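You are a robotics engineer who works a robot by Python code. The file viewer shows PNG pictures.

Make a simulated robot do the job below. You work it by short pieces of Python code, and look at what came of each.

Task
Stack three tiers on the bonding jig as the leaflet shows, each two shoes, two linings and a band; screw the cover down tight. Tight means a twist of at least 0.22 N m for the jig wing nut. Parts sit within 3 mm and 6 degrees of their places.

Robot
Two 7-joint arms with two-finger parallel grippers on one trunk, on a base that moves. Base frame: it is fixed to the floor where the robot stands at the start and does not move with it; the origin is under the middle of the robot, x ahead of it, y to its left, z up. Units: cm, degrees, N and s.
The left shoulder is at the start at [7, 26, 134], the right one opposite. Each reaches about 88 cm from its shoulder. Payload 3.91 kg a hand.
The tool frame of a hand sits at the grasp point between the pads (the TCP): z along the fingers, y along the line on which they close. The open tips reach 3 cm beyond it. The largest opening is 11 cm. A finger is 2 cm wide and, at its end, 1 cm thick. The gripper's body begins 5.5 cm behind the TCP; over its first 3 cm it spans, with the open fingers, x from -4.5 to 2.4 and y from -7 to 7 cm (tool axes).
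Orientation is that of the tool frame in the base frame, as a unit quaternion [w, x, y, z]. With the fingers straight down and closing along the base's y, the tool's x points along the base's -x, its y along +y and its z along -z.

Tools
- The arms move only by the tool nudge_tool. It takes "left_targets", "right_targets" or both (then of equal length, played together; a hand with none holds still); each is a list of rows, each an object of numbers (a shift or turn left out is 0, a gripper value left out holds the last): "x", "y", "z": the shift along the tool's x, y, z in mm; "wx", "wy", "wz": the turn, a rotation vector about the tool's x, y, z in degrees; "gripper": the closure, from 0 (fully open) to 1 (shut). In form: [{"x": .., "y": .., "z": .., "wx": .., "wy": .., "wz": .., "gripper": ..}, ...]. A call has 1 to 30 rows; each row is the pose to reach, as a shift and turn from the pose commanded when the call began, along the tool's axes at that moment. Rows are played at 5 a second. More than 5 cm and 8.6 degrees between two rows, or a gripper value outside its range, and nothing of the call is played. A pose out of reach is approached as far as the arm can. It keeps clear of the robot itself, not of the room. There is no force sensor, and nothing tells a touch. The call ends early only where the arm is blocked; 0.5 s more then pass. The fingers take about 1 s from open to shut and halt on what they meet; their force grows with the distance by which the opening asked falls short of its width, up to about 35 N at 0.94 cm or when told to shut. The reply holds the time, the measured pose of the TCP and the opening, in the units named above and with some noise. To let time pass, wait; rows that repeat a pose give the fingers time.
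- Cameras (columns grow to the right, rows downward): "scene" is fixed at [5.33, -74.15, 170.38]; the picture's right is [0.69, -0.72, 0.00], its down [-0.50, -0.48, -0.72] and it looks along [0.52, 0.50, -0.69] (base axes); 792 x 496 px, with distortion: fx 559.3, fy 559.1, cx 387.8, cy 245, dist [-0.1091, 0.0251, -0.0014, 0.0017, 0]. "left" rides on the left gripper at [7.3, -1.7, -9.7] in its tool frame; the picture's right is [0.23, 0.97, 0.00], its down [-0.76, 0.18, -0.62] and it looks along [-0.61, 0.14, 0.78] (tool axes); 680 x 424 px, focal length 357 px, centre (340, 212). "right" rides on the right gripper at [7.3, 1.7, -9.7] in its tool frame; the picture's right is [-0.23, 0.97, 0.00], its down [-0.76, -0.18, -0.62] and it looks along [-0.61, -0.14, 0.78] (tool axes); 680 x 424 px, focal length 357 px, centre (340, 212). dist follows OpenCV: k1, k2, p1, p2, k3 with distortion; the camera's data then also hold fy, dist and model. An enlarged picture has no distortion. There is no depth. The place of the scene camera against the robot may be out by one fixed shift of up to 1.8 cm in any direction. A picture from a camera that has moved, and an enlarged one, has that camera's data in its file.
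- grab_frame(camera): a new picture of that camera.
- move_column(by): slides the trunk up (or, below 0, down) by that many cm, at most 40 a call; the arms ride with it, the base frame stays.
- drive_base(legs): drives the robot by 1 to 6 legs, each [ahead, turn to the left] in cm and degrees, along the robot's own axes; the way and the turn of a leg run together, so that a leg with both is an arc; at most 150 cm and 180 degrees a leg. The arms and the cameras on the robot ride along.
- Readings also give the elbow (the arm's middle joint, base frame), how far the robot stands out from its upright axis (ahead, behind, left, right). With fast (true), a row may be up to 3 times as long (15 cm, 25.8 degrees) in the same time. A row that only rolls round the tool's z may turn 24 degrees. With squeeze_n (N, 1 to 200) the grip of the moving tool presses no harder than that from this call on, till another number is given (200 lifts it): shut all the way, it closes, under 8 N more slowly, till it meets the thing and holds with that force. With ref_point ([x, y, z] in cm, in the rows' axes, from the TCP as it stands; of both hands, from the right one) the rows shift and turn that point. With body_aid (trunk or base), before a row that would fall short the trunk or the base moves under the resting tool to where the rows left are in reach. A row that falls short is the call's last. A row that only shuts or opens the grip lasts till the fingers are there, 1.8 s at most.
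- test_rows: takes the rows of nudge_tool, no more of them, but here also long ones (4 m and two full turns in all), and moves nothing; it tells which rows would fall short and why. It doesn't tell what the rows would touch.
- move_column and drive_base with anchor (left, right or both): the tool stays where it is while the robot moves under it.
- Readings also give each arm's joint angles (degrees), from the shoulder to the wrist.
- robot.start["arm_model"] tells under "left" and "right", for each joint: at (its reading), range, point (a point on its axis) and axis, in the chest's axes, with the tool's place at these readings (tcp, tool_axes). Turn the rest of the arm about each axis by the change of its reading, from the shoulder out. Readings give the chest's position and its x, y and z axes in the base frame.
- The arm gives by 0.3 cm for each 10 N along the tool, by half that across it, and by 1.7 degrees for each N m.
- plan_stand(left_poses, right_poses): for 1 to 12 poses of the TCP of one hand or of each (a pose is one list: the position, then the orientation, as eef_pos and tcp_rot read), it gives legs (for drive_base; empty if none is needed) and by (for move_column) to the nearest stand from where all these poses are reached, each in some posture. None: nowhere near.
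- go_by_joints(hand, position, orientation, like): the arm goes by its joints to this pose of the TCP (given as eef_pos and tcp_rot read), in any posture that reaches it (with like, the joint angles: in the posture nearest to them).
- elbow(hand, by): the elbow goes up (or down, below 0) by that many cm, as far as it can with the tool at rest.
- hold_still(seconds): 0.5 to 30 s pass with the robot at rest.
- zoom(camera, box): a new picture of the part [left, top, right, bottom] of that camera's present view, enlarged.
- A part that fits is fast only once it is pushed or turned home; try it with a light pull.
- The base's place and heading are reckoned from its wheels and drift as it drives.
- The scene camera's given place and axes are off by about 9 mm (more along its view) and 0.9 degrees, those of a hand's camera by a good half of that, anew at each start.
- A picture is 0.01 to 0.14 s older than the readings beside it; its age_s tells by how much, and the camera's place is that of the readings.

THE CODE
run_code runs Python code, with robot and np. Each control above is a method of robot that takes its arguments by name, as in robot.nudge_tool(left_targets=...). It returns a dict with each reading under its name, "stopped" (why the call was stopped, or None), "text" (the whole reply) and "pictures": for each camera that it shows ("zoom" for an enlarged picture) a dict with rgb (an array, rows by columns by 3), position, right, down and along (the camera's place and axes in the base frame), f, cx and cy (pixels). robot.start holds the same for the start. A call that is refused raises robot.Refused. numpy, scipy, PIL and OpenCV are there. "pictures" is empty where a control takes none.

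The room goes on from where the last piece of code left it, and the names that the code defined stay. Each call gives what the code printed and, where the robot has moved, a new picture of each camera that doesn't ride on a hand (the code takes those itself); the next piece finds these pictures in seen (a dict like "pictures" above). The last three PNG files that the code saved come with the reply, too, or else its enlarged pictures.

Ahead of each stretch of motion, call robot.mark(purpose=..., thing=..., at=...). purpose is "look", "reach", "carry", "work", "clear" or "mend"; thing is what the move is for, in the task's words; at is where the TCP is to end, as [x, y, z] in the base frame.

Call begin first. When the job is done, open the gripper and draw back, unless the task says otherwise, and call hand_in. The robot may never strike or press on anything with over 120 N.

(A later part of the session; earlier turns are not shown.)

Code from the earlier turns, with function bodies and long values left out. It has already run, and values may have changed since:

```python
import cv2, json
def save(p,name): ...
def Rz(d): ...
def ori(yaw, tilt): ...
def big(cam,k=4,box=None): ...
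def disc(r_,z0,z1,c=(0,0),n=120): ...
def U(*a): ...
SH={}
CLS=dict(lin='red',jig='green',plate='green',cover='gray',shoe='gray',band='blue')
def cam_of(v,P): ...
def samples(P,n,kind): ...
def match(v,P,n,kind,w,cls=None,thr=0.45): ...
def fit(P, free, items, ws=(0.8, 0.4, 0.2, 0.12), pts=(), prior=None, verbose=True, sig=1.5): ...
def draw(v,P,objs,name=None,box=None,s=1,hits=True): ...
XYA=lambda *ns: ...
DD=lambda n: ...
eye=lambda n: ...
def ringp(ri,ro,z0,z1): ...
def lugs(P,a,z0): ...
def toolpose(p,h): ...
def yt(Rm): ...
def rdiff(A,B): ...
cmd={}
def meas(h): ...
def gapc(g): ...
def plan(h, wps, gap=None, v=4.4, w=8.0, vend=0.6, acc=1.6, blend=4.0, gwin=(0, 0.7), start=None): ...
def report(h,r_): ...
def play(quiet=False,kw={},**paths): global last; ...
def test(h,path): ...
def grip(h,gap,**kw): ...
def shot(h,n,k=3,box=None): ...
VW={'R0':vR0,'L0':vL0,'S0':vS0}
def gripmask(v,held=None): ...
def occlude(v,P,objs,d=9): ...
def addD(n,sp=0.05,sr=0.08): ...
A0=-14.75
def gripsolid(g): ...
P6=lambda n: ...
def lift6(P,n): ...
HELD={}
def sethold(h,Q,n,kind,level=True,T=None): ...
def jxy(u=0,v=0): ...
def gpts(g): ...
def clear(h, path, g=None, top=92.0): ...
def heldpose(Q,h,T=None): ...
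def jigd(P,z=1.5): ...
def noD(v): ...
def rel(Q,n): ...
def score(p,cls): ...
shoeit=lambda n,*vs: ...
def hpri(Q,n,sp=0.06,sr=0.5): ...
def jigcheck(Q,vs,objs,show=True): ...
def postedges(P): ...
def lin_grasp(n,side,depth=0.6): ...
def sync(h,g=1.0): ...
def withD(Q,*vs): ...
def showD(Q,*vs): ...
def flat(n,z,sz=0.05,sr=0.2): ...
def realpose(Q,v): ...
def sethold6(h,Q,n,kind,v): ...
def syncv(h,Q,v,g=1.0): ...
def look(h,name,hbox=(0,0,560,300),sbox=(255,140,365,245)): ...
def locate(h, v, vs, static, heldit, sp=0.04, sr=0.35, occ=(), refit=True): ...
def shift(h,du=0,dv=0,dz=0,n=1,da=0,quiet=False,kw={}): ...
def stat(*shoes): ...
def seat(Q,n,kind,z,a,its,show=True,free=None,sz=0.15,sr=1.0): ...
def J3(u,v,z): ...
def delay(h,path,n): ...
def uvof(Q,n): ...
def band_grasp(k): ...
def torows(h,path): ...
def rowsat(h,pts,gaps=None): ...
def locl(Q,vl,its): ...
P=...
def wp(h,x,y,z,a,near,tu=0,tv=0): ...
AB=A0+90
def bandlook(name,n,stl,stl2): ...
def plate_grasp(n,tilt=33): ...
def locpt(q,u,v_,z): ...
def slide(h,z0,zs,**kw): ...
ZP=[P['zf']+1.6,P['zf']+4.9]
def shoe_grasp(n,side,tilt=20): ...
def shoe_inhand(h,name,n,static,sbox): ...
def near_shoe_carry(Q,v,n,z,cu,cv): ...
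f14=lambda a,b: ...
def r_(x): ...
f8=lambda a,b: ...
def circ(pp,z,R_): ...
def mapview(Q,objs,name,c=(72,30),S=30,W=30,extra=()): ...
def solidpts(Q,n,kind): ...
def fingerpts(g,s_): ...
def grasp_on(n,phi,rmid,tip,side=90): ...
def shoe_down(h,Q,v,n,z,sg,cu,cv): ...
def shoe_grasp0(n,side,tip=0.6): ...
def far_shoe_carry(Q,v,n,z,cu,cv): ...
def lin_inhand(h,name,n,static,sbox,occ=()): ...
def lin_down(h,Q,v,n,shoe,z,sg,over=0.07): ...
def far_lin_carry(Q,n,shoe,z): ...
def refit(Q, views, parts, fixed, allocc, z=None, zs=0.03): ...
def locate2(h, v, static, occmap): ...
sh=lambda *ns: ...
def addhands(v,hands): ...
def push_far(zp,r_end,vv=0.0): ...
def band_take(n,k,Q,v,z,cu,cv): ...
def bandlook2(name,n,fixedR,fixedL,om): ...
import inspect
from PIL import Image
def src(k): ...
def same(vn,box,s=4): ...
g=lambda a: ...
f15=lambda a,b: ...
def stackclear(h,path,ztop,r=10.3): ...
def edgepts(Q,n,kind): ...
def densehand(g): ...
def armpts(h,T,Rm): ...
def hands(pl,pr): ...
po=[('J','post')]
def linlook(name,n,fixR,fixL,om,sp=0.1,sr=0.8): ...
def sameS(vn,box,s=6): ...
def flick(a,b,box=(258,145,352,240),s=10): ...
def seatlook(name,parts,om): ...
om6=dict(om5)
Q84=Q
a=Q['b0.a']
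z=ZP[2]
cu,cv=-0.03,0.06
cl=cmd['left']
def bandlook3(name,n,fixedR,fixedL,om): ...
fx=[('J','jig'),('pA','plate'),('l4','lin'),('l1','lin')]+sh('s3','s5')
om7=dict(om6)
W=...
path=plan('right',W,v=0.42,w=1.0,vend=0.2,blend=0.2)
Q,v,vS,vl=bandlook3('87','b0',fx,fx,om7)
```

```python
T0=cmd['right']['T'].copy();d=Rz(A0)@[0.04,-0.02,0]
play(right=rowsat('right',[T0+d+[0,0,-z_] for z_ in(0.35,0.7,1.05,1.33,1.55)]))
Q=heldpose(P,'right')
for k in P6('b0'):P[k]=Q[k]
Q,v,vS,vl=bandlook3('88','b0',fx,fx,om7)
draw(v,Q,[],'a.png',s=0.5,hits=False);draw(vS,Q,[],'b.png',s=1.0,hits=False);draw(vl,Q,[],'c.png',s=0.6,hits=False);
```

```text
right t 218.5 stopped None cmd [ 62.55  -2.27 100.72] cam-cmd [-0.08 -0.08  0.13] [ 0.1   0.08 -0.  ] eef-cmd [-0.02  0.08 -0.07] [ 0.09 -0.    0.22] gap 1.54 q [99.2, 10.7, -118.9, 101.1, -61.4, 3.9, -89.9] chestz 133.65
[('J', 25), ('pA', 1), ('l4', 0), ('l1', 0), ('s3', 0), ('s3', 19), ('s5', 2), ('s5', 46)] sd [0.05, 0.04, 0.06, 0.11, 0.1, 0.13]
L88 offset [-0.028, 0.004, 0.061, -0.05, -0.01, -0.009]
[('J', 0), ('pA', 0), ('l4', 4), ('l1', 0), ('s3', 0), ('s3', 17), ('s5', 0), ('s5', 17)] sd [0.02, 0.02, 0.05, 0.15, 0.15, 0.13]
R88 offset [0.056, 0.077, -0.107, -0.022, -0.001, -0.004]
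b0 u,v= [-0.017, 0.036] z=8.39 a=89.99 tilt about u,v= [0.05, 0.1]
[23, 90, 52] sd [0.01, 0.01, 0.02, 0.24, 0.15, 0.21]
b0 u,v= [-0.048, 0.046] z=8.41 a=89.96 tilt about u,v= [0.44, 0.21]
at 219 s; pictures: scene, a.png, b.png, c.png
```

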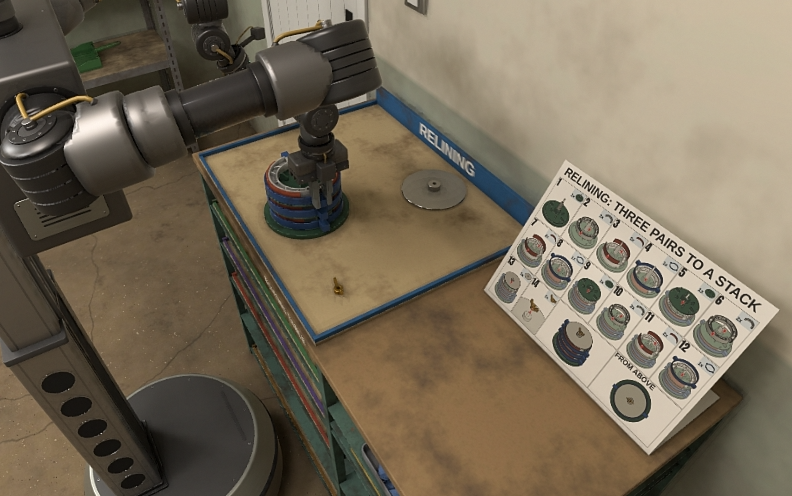

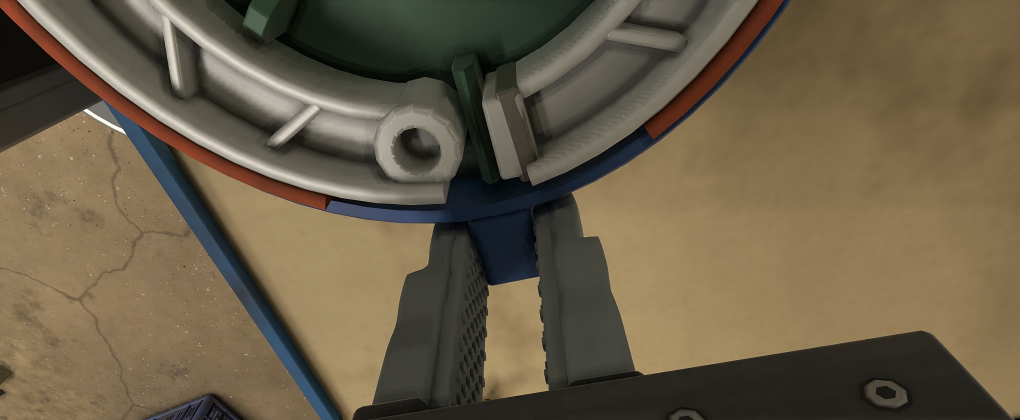

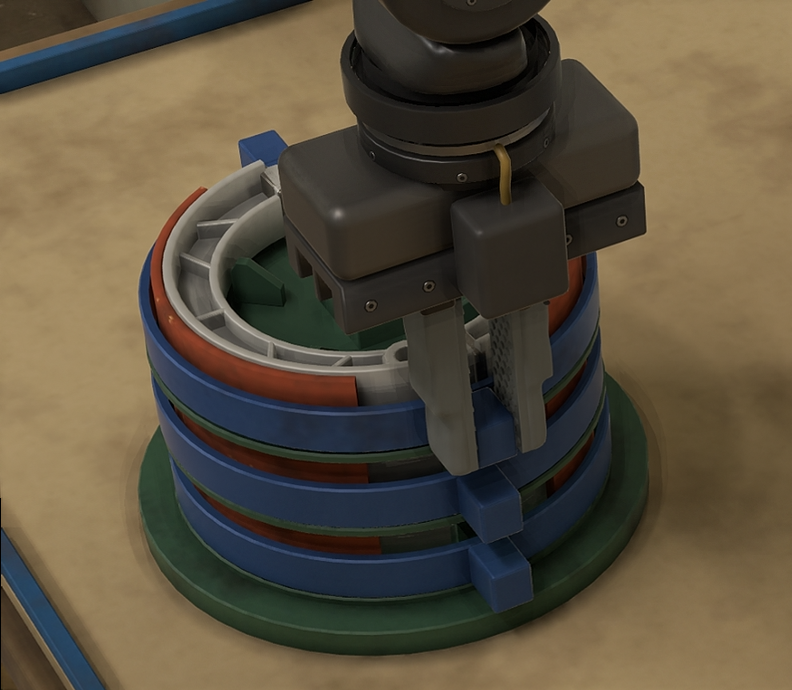

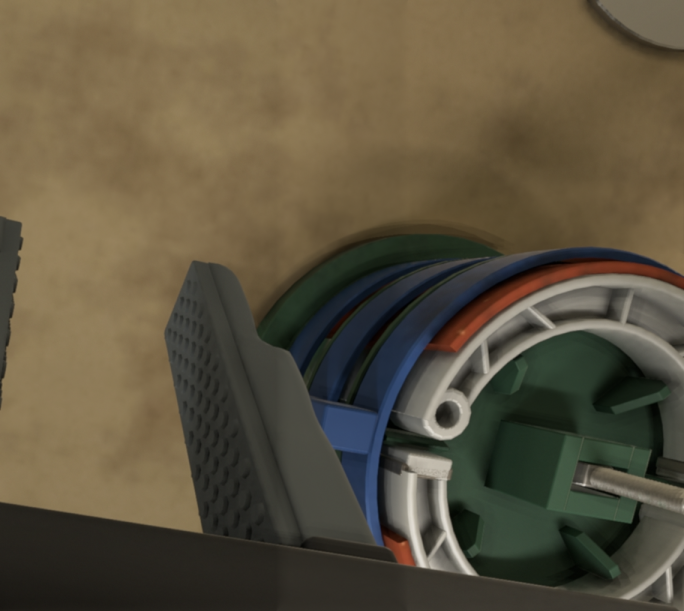

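```python
Q88,v88=Q,v
for k in P6('b0'):P[k]=Q[k]
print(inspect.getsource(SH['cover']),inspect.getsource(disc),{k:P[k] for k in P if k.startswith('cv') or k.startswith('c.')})
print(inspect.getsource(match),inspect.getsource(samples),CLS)
save(same('R80',(590,70,680,160),9),'a.png');save(sameS('S83',(415,170,455,205),22),'b.png')
```

```text
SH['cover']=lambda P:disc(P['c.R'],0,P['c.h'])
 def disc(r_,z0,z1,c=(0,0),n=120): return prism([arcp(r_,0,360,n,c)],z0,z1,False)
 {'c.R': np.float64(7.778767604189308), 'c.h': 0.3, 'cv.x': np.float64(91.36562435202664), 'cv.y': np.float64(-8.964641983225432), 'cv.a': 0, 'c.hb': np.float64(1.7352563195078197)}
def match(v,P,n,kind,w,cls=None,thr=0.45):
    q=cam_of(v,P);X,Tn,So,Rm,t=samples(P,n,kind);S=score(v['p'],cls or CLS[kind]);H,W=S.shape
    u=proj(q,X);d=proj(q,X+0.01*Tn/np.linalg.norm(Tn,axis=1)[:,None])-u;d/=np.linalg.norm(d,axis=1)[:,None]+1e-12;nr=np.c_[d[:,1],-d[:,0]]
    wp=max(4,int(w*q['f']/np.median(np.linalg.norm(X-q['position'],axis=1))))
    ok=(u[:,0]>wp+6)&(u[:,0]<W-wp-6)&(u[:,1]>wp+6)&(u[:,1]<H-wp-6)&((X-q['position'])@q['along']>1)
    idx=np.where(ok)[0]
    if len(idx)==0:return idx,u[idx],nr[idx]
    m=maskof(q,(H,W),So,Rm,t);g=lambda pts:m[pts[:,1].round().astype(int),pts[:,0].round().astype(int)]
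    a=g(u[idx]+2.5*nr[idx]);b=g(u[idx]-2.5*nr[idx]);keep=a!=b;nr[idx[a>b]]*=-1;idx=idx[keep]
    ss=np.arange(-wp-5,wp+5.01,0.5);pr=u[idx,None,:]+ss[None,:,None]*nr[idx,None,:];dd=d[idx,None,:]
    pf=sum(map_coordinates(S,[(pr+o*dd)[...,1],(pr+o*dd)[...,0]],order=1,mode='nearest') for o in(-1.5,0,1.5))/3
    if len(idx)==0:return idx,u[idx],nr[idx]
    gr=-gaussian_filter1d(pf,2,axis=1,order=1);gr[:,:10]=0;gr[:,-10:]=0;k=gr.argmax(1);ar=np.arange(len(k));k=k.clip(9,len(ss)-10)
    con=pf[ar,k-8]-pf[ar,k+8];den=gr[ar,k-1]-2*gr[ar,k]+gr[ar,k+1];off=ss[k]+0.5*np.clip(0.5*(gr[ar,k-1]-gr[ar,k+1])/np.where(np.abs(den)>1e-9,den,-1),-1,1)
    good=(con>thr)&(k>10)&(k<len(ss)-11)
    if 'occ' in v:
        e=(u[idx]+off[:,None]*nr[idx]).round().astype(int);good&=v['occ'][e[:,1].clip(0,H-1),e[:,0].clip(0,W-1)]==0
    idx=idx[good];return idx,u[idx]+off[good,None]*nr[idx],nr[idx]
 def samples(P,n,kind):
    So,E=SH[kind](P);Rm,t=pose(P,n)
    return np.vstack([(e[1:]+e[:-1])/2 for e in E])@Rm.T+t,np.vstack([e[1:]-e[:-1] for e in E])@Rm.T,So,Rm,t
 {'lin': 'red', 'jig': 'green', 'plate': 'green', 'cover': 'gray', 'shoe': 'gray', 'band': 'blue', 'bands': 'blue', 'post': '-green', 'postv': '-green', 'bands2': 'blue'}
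at 219 s; pictures: a.png, b.png
```

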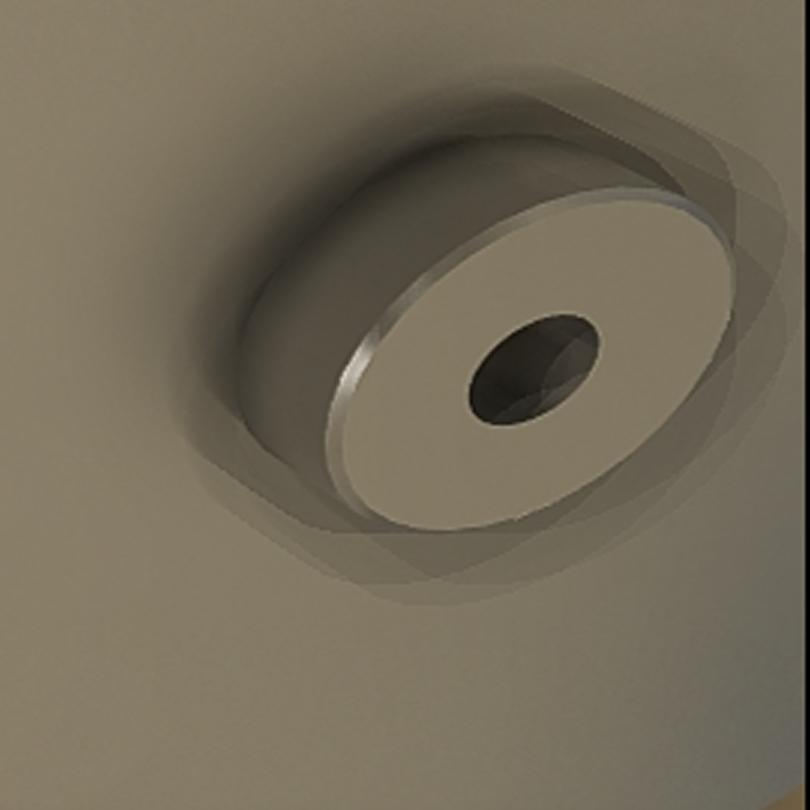

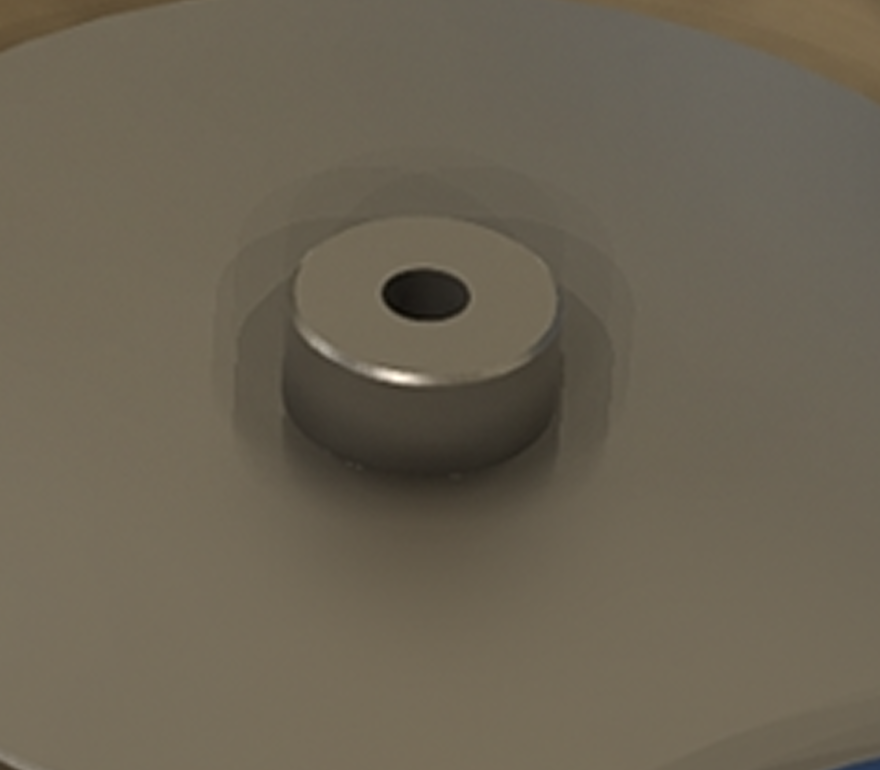

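```python
P.update({'cv.x':91.40,'cv.y':-8.93,'cv.z':P['zf'],'cv.rx':0,'cv.ry':0})
SH['cvd']=lambda P:U(disc(P['c.R'],0,0.35),disc(1.5,0.35,1.74,n=48),disc(0.475,0,1.74,n=32))
def cover_grasp(yaw,tilt):
    Rt=ori(yaw,tilt);return np.array([P['cv.x'],P['cv.y'],P['zf']+0.4+0.15+np.sin(np.radians(tilt))])+Rz(yaw)@[np.cos(np.radians(tilt))-0.15,0,0]-3*Rt[:,2]
yc,tc=-5,33;TC=cover_grasp(yc,tc);print(TC);c=cmd['right'];H_=HELD.pop('right')
mk=lambda:plan('right',[(c['T']+Rz(A0)@[0,-0.3,4.5],c['yaw'],0),(J3(12,-12,105),35,14),(TC+[-3,0,7],yc+5,tc-2),(TC+[0,0,3],yc,tc)],gap=4.6,blend=2.5,gwin=(0.3,0.8))
path=mk();clear('right',path);test('right',path+plan('right',[(TC,yc,tc)],start=dict(T=path[-1][0],R=path[-1][1],yaw=yc)))
HELD['right']=H_
test('right',plan('right',[(TC,yc,tc),(J3(10,-5,110),yc,tc),(J3(-1,0,108),yc,tc),(J3(-1,0,104),yc,tc)]))
fit.M=[];draw(VW['S83'],P,[('cv','cvd')],'a.png',box=(0,0,480,340),s=2.2);
```

```text
[90.46 -8.85 92.66]
hand-post [6.7, 7.9, 8.3, 9.3, 10.3, 11.3, 12.7, 13.4, 14.0, 15.3, 16.6, 18.2, 19.3, 20.0, 20.5]
hand z [99.3, 102.0, 102.1, 102.0, 102.0, 101.9, 101.8, 101.0, 99.9, 98.8, 97.8, 96.8, 95.0, 93.4, 92.6]
18 rows: every row is in reach
23 rows: every row is in reach
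at 219 s; pictures: scene, a.png
```

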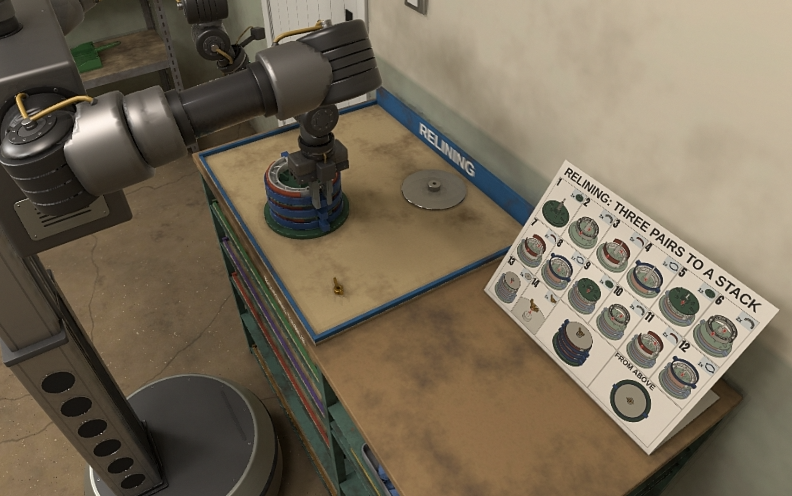

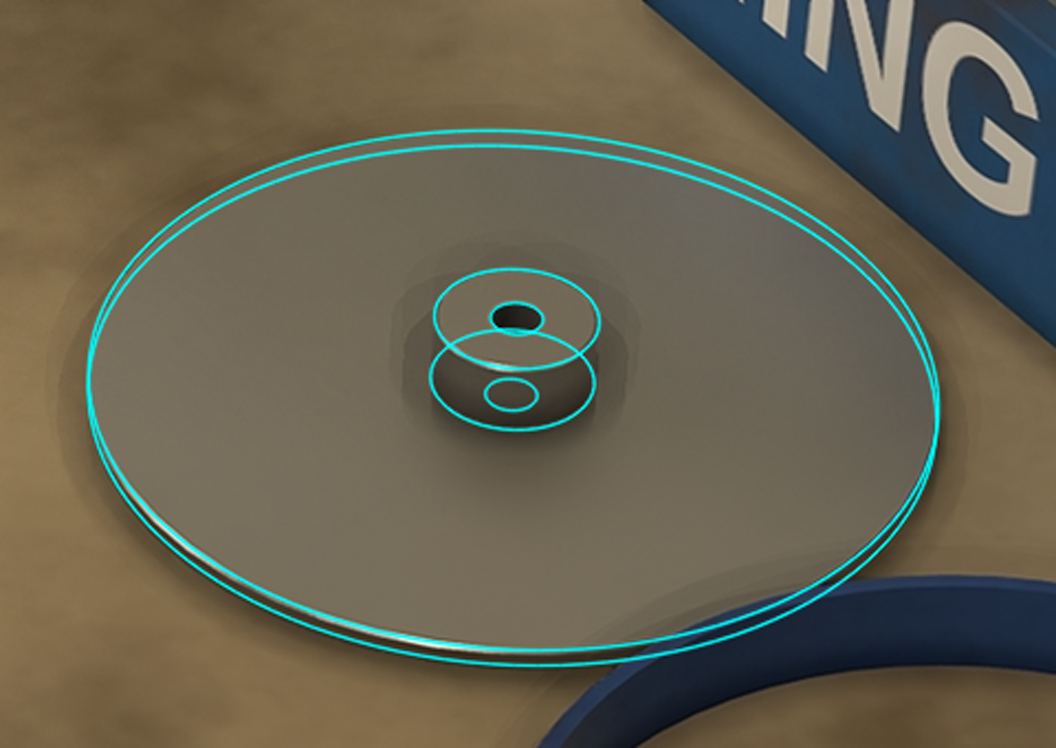

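```python
robot.mark(purpose='clear',thing='band',at=list(cmd['right']['T']+[0,0,4.5]))
grip('right',2.8);HELD.pop('right');c=cmd['right'];path=mk()
robot.mark(purpose='reach',thing='cover',at=list(TC))
play(right=path)
v,vS=look('right','89',(0,0,680,300),(250,130,365,245));vl=gripmask(shot('left','L89',3,[300,0,680,340]))
om8={'s3':po+[('l4','lin'),('b0','band')],'s5':po+[('b0','band')],'J':[('pA','plate'),('b0','band'),('b1','band'),('b2','band')],'b2':[('b1','band'),('b0','band')],'b1':[('b0','band'),('pA','plate')],'l1':po+[('s5','shoe'),('b0','band')],'l4':[('b0','band')],'b0':[('s3','shoe'),('s5','shoe'),('l1','lin'),('l4','lin')]}
Q2=refit(dict(P),[vS,vl],[('s3','shoe'),('s5','shoe'),('l4','lin'),('l1','lin'),('b0','band')],[('J','jig'),('b1','band'),('b2','band')],om8,ZP[2],0.1)
Q=locate2('right',v,[('cv','cover')],{});T,Rm=realpose(Q,v);print('real-cmd',T-cmd['right']['T'],rdiff(Rm,cmd['right']['R']))
draw(v,Q,[('cv','cvd')],'a.png',s=0.55);save(vS['p'],'b.png');draw(vl,Q2,[],'c.png',s=0.7,hits=False);
```

```text
right t 219.5 stopped None cmd [ 62.55  -2.27 100.72] cam-cmd [-0.07 -0.06  0.11] [ 0.03  0.08 -0.01] eef-cmd [-0.01  0.1  -0.1 ] [-0.07  0.02  0.22] gap 2.75 q [99.2, 10.6, -119.0, 101.0, -61.4, 3.9, -89.9] chestz 133.65
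right t 223.1 stopped None cmd [90.46 -8.85 95.66] cam-cmd [-0.09 -0.09  0.08] [-0.03  0.12  0.2 ] eef-cmd [ 0.03  0.06 -0.17] [0.06 0.08 0.35] gap 4.54 q [80.0, -1.5, -112.8, 33.3, -40.7, -4.7, -57.8] chestz 133.27
L89 offset [-0.022, -0.027, 0.037, -0.14, 0.016, -0.025]
62 s3 u,v= [0.024, 0.055] z=8.40 a=0.40 tilt about u,v= [0.01, 0.01]
99 s5 u,v= [-0.08, 0.01] z=8.41 a=0.53 tilt about u,v= [-0.02, -0.01]
47 l4 u,v= [0.057, 0.152] z=8.36 a=0.06 tilt about u,v= [-0.0, 0.0]
7 l1 u,v= [-0.118, 0.123] z=8.36 a=0.13 tilt about u,v= [-0.0, -0.0]
96 b0 u,v= [-0.069, 0.064] z=8.32 a=89.85 tilt about u,v= [-0.0, 0.06]
[('cv', 58)] sd [0.03, 0.03, 0.03, 0.15, 0.15, 0.15]
R89 offset [-0.043, 0.107, -0.14, 0.025, 0.021, 0.003]
real-cmd [-0.13  0.01 -0.06] [-0.    0.14  0.21]
at 223 s; pictures: scene, a.png, b.png, c.png
```

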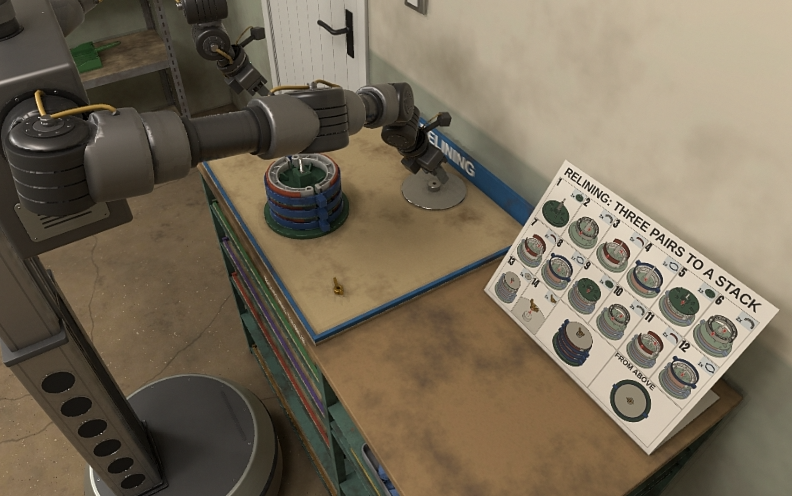

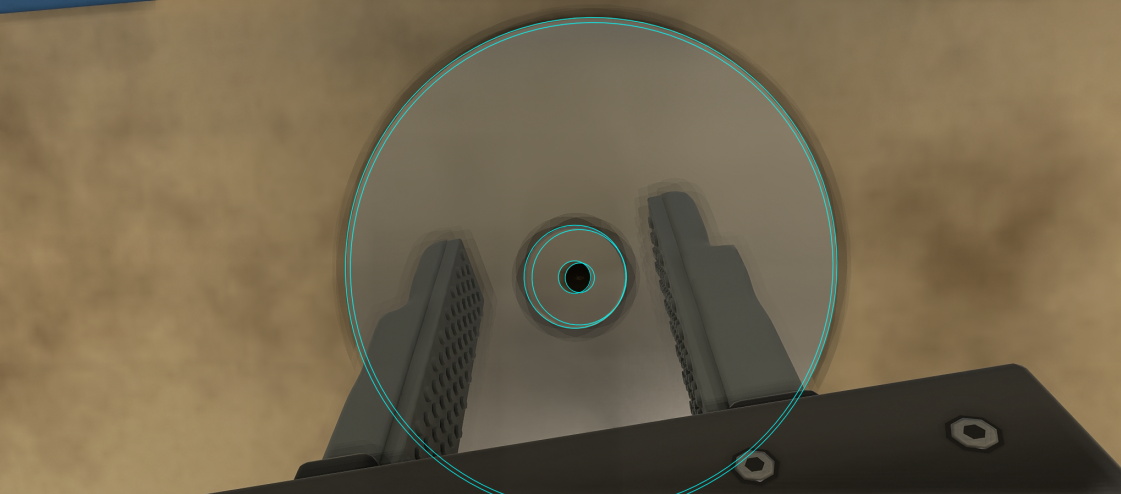

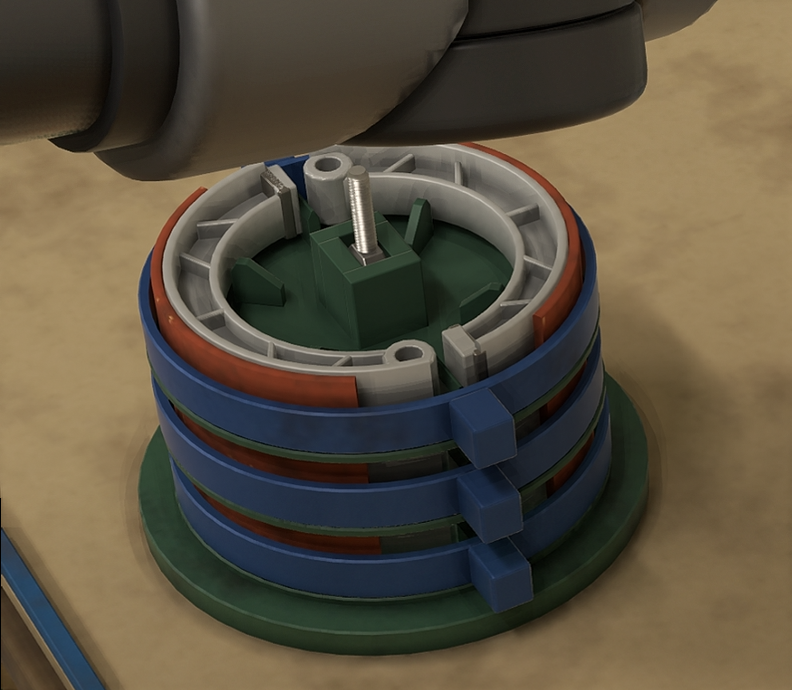

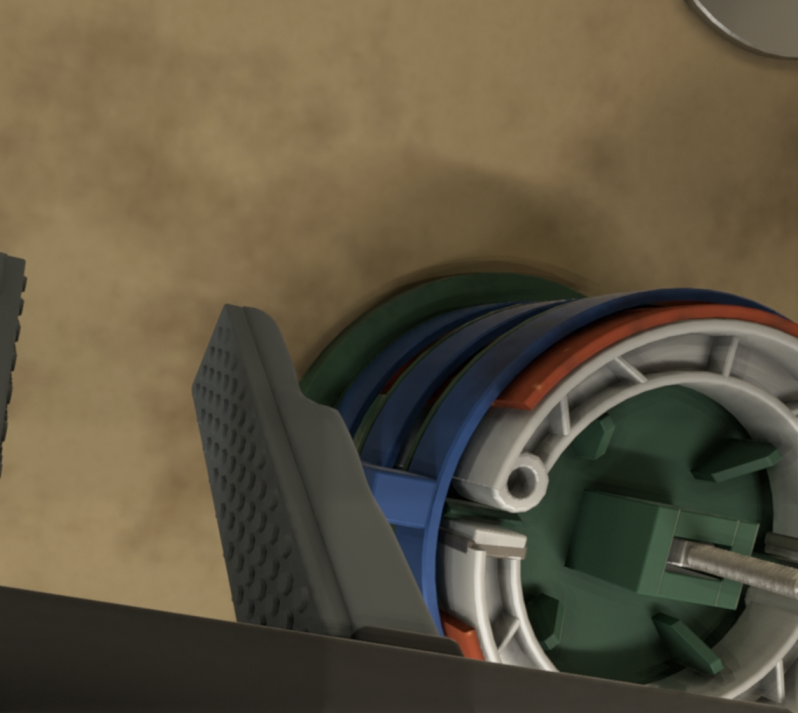

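```python
for n in('s3','s5','l4','l1','b0'):
    for k in P6(n):P[k]=Q2[k]
pL=big('scene',6,[480,155,785,460]);im=pL['rgb']
k=pL['f']/559.3;ox=387.8-pL['cx']/k;oy=245-pL['cy']/k
def undist(px):
    K=np.array([[559.3,0,387.8],[0,559.1,245],[0,0,1]]);n_=cv2.undistortPoints(np.array([[px]],float),K,np.array([-0.1091,0.0251,-0.0014,0.0017,0]))[0,0];return [n_[0]*pL['f']+pL['cx'],n_[1]*pL['f']+pL['cy']]
srcp=np.float32([undist(p_) for p_ in[(565,160),(779,310),(650,454),(484,290)]]);M=cv2.getPerspectiveTransform(srcp,np.float32([[0,0],[1600,0],[1600,1130],[0,1130]]))
save(cv2.warpPerspective(im,M,(1600,1130),flags=cv2.INTER_CUBIC),'a.png')
```

```text
at 223 s; pictures: a.png
```

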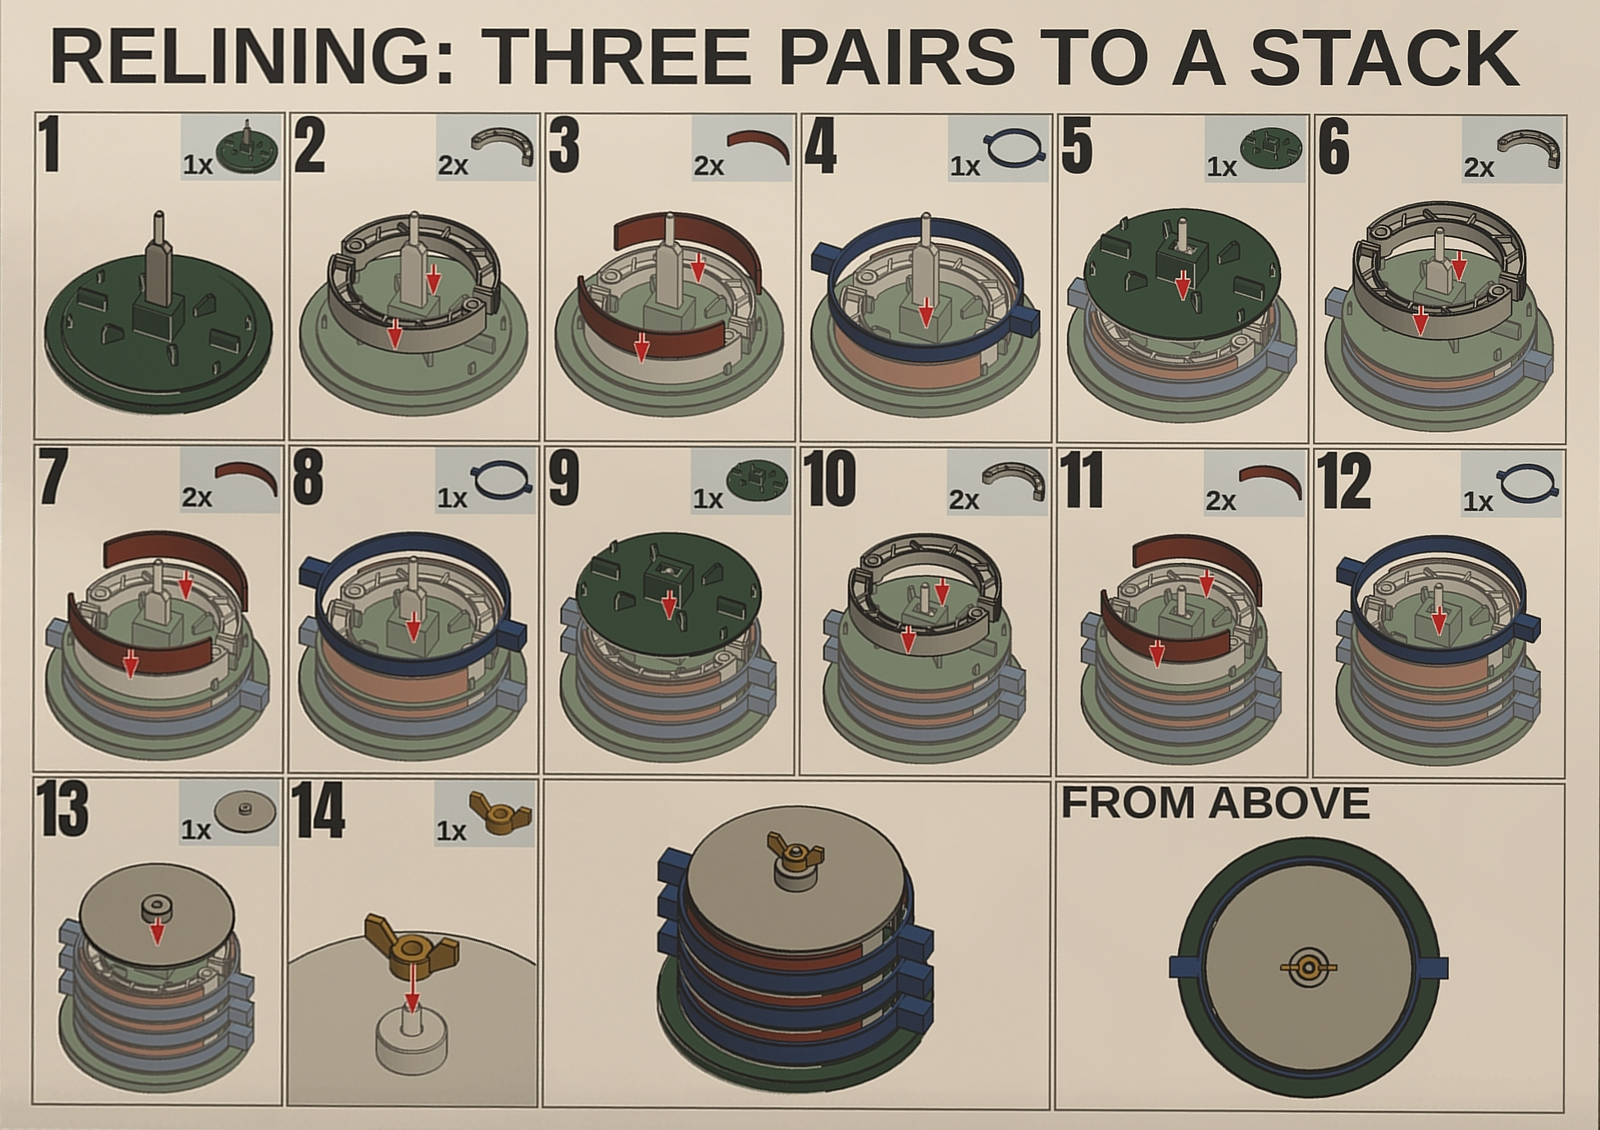

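```python
syncv('right',Q,v,0.6)
play(right=plan('right',[(TC,yc,tc)],v=1.5,vend=0.35))
v=gripmask(shot('right','R90',3,[100,0,600,300]));Q=locate2('right',v,[('cv','cover')],{});T,Rm=realpose(Q,v);print('real-target',T-TC,rdiff(Rm,ori(yc,tc)));Q90=Q
if np.abs(T-TC).max()<0.22:
    grip('right',0)
    v,vS=look('right','91',(100,0,600,300),(385,140,485,220))
    Q=withD(P,v);Q.update(dict(zip(DD('R91'),[Q90[k] for k in DD('R90')])))
    Q=fit(Q,P6('cv'),[(v,'cv','cover')],ws=(0.3,0.15,0.1),prior={**flat('cv',P['zf'],0.05,0.2),'cv.a':(0,0.01)});rel(Q,'cv');rel(P,'cv')
    save(vS['p'],'b.png')
draw(v,Q,[('cv','cvd')],'a.png',s=0.8);
```

```text
right real-cmd [-0.13  0.01 -0.06] [-0.    0.14  0.21]
right t 224.8 stopped None cmd [90.46 -8.85 92.66] cam-cmd [0.01 0.02 0.01] [0.12 0.08 0.12] eef-cmd [ 0.06  0.04 -0.17] [0.02 0.08 0.1 ] gap 4.54 q [75.8, -5.5, -115.0, 22.8, -37.7, -0.3, -60.5] chestz 133.28
[('cv', 41)] sd [0.03, 0.02, 0.02, 0.15, 0.15, 0.15]
R90 offset [-0.023, -0.089, 0.017, -0.015, 0.005, -0.002]
real-target [-0.01 -0.07  0.02] [0.1  0.08 0.12]
right t 225.6 stopped None cmd [90.46 -8.85 92.66] cam-cmd [0.   0.04 0.  ] [ 0.12 -0.    0.13] eef-cmd [ 0.05  0.06 -0.17] [-0.02 -0.02  0.21] gap 2.92 q [75.8, -5.4, -114.9, 23.2, -37.7, -0.6, -60.4] chestz 133.27
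R91:cv n44 m0.3
cv.x=91.382(0.021), cv.y=-8.929(0.015), cv.z=89.045(0.019), cv.a=0.000(0.010), cv.rx=-0.002(0.199), cv.ry=-0.002(0.198)
cv u,v= [29.565, -8.669] z=-0.00 a=14.75 tilt about u,v= [-0.0, -0.0]
cv u,v= [29.582, -8.665] z=0.00 a=14.75 tilt about u,v= [0.0, 0.0]
at 226 s; pictures: scene, b.png, a.png
```

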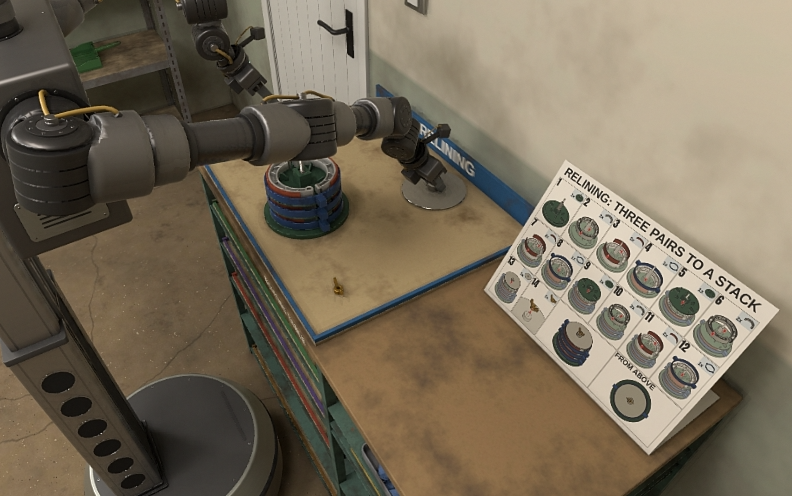

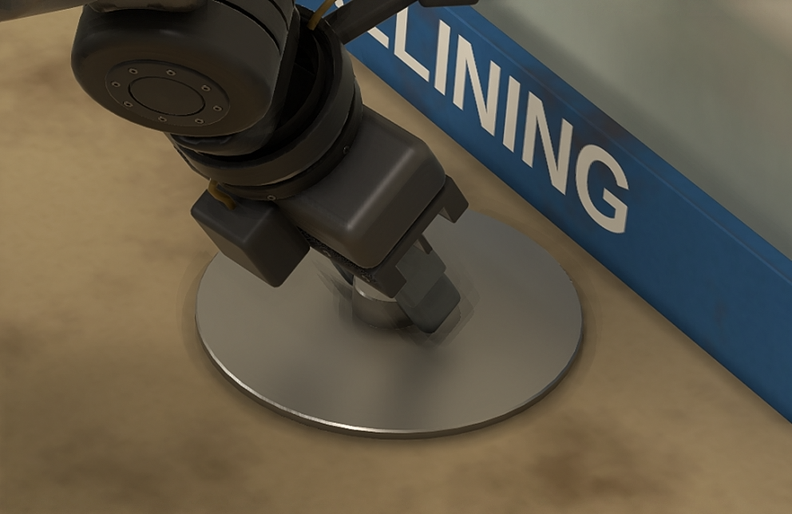

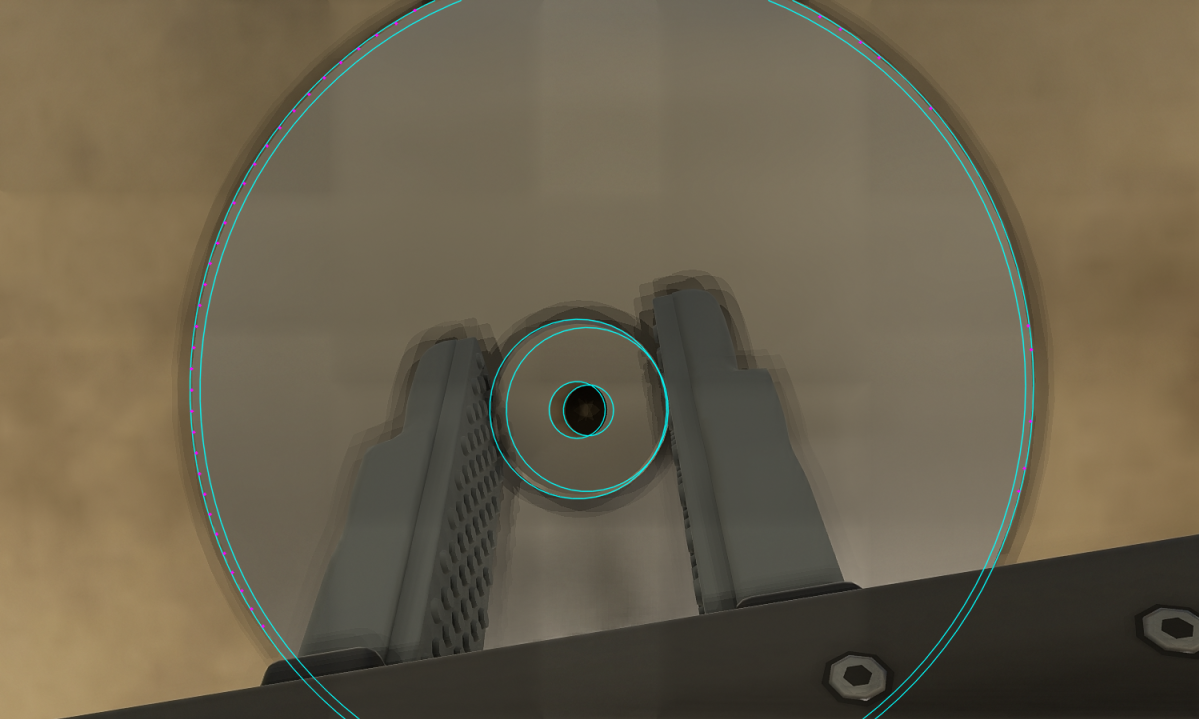

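```python
for k in P6('cv'):P[k]=Q[k]
sethold6('right',Q,'cv','cover',v);syncv('right',Q,v,0.5);print(HELD['right'])
W=[wp('right',Q['cv.x']-0.6,Q['cv.y'],95,0,-5),wp('right',*jxy(18,-5.5),105.2,0,-5),wp('right',*jxy(0,0),105.6,0,-5),wp('right',*jxy(0,0),104.35,0,-5)]
path=plan('right',W,blend=4,v=2.8,acc=0.9,vend=0.3);clear('right',path,3.0);test('right',path);stackclear('right',path,ZP[2]+3.0)
cl=cmd['left'];hands([(cl['T'],cl['R'])],path)
Image.fromarray(np.zeros((8,8,3),np.uint8)).save('x.png')
```

```text
right real-cmd [-0.02 -0.05  0.02] [0.1  0.   0.13]
{'n': 'cv', 'kind': 'cover', 'R': array([[ 0.84, -0.07,  0.54],
       [-0.08, -1.  , -0.  ],
       [ 0.54, -0.04, -0.84]]), 't': array([-1.19, -0.04,  3.56])}
hand-post [20.4, 20.3, 19.8, 18.7, 17.2, 15.7, 14.5, 13.4, 11.9, 10.2, 8.7, 7.9, 6.0, 4.2, 2.9, 2.5, 2.1, 1.7]
part-post [21.8, 21.6, 20.8, 19.2, 17.2, 15.2, 13.4, 11.6, 9.4, 6.9, 4.4, 2.2, 1.9, 3.6, 5.4, 6.8, 7.5, 7.4]
part z [90.2, 92.2, 94.7, 96.9, 98.7, 100.5, 102.2, 103.8, 104.9, 105.3, 105.3, 105.4, 105.5, 105.5, 105.5, 105.4, 104.9, 104.4]
18 rows: every row is in reach
part-stack [12.6, 12.5, 11.7, 10.1, 8.1, 6.1, 4.5, 4.0, 4.5, 4.9, 4.9, 5.0, 5.0, 5.1, 5.1, 5.0, 4.5, 3.9]
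hand-hand [23.8, 24.2, 24.2, 23.5, 22.5, 21.5, 20.5, 19.3, 17.8, 16.3, 14.8, 13.6, 12.4, 11.3, 10.6, 10.2, 10.0, 10.0]
at 226 s; pictures: scene, x.png
```

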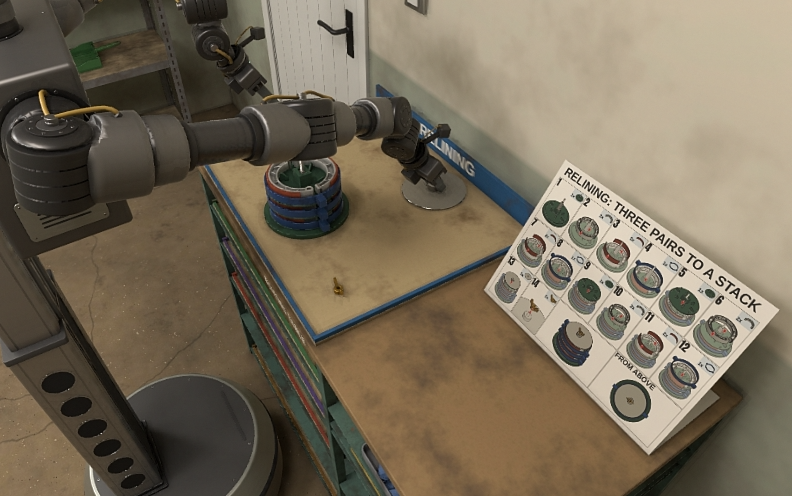

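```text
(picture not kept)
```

```python
W=[wp('right',Q['cv.x']-0.6,Q['cv.y'],95,0,-5),wp('right',*jxy(18,-5.5),105.8,0,-5),wp('right',*jxy(0,0),106.1,0,-5),wp('right',*jxy(0,0),104.4,0,-5)]
path=plan('right',W,blend=4,v=2.8,acc=0.9,vend=0.3)
robot.mark(purpose='carry',thing='cover',at=list(wp('right',*jxy(0,0),100.4,0,-5)[0]))
play(right=path)
v,vS=look('right','92',(0,0,680,300),(250,120,365,245));vl=addhands(gripmask(shot('left','L92',3,[300,0,680,340])),['right'])
Q=withD(heldpose(P,'right'),v,vl);rel(Q,'cv');fit.M=[]
vz=shot('right','Z92',6,[285,135,398,206]);Q=withD(Q,vz);vz['p']['rgb']=np.clip(vz['p']['rgb']*1.7,0,255).astype(np.uint8)
draw(v,Q,[('cv','cvd')],'a.png',s=0.55);draw(vz,Q,[('cv','cvd'),('J','tip')],'b.png',s=1.6);draw(vS,Q,[('cv','cvd')],'c.png',s=1.0);
```

```text
right t 229.9 stopped None cmd [ 64.05   7.01 108.03] cam-cmd [ 0.24  0.09 -0.1 ] [-0.11  0.06  0.07] eef-cmd [ 0.16  0.13 -0.22] [-0.11  0.19  0.08] gap 2.92 q [108.6, -5.9, -117.9, 116.8, -67.7, -26.8, 22.8] chestz 133.67
cv u,v= [0.206, 0.145] z=15.25 a=14.82 tilt about u,v= [-0.12, 0.03]
at 230 s; pictures: scene, a.png, b.png, c.png
```

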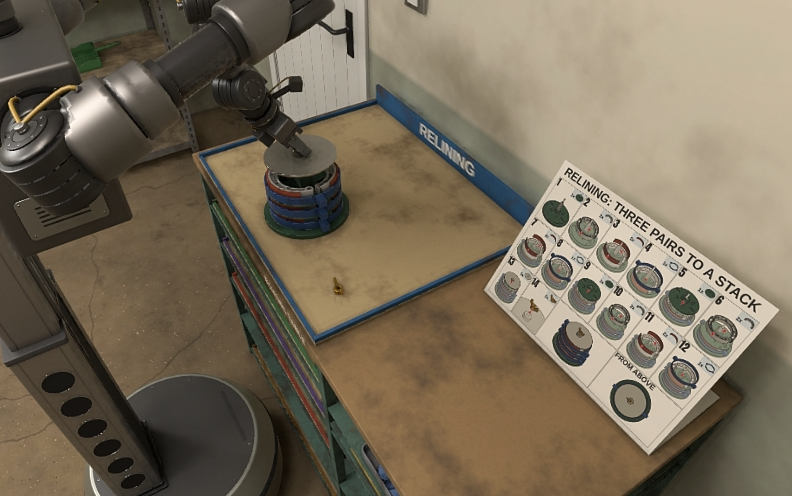

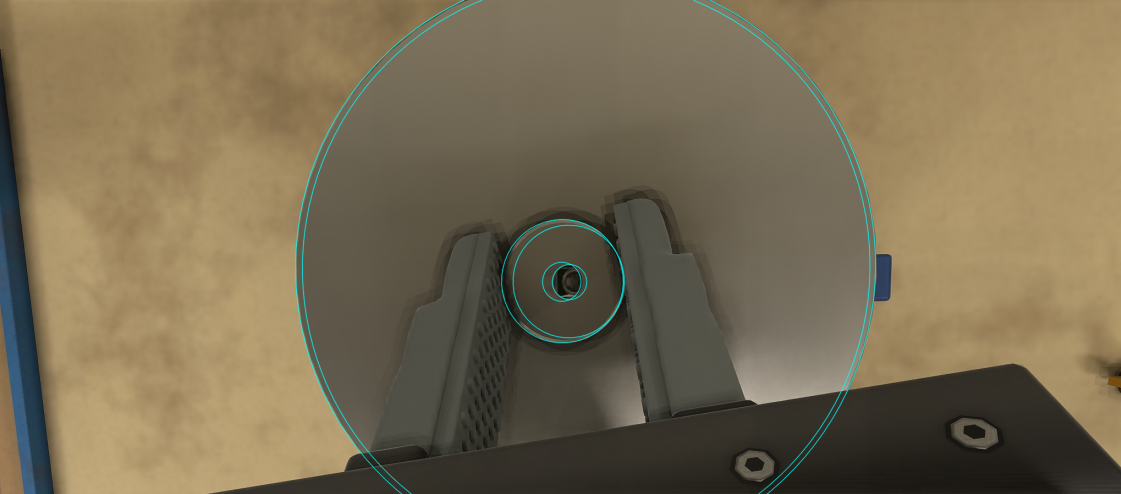

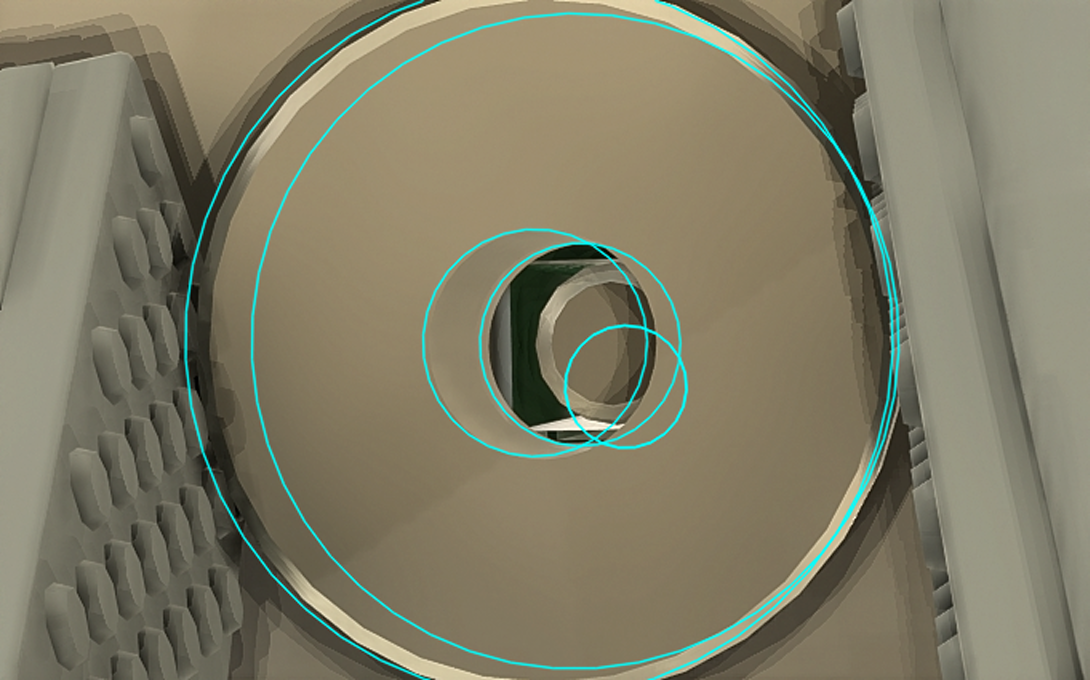

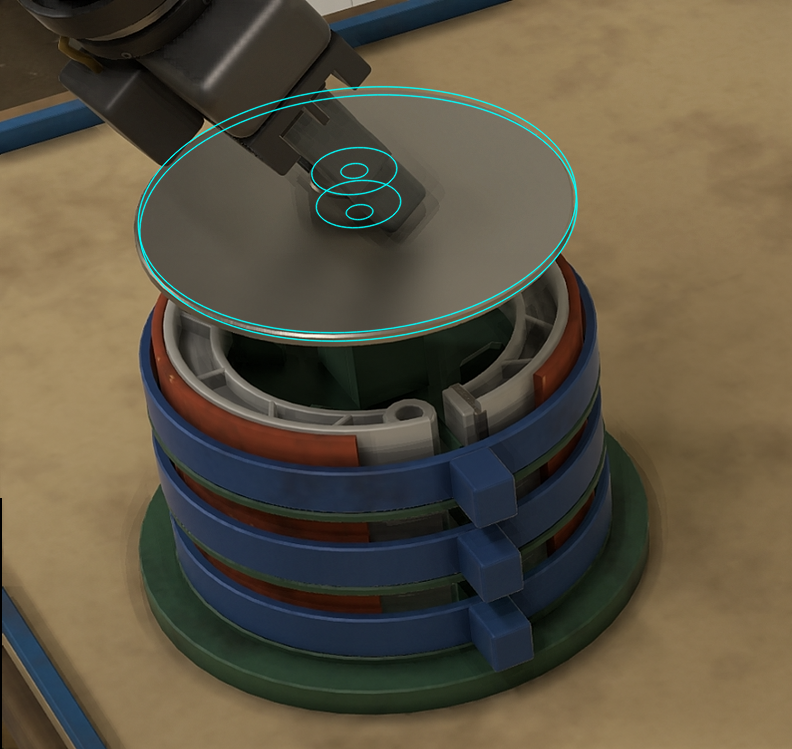

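```python
q=cam_of(vz,Q);f16=lambda a,b:((a+.5)/1.6-.5,(b+.5)/1.6-.5)
hb=locpt(q,*f16(590,344),Q['cv.z']);ht=locpt(q,*f16(543,344),Q['cv.z']+1.74);tp_=locpt(q,*f16(615,342),P['zf']+P['tip.h']-0.07);print('hole bottom',hb,'top',ht,'tip',tp_,'tip-hole',tp_-hb)
print('radii',np.linalg.norm(locpt(q,*f16(590,243),Q['cv.z'])-hb),np.linalg.norm(locpt(q,*f16(537,342),P['zf']+P['tip.h']-0.07)-tp_))
Ql=locate2('left',vl,[('J','jig'),('b0','band')],{'J':[('b0','band'),('b1','band'),('b2','band')]})
Q3=dict(Q);Q3.update({k:Ql[k] for k in DD(vl['n'])})
Q3=fit(Q3,P6('cv'),[(vS,'cv','cover'),(vl,'cv','cover')],ws=(0.3,0.15,0.1),prior={**hpri(Q,'cv',0.2,2),'cv.a':(0,0.01)});rel(Q3,'cv')
draw(vS,Q3,[('cv','cover')],'a.png',s=1.0);draw(vl,Q3,[('cv','cvd')],'b.png',s=0.7);
```

```text
hole bottom [  0.21   0.09 104.3 ] top [  0.2    0.11 106.04] tip [  0.22   0.05 103.5 ] tip-hole [ 0.01 -0.04 -0.8 ]
radii 0.47064218318959405 0.38762420948899023
[('J', 24), ('b0', 50)] sd [0.05, 0.07, 0.09, 0.12, 0.11, 0.14]
L92 offset [-0.01, 0.006, -0.056, 0.0, 0.045, -0.028]
S92:cv n89 m0.5 | L92:cv n1 m0.0
cv.x=65.110(0.029), cv.y=7.132(0.043), cv.z=104.305(0.036), cv.a=-0.000(0.010), cv.rx=-0.984(0.291), cv.ry=0.580(0.245)
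cv u,v= [0.069, 0.174] z=15.26 a=14.75 tilt about u,v= [-1.1, 0.31]
at 230 s; pictures: a.png, b.png
```

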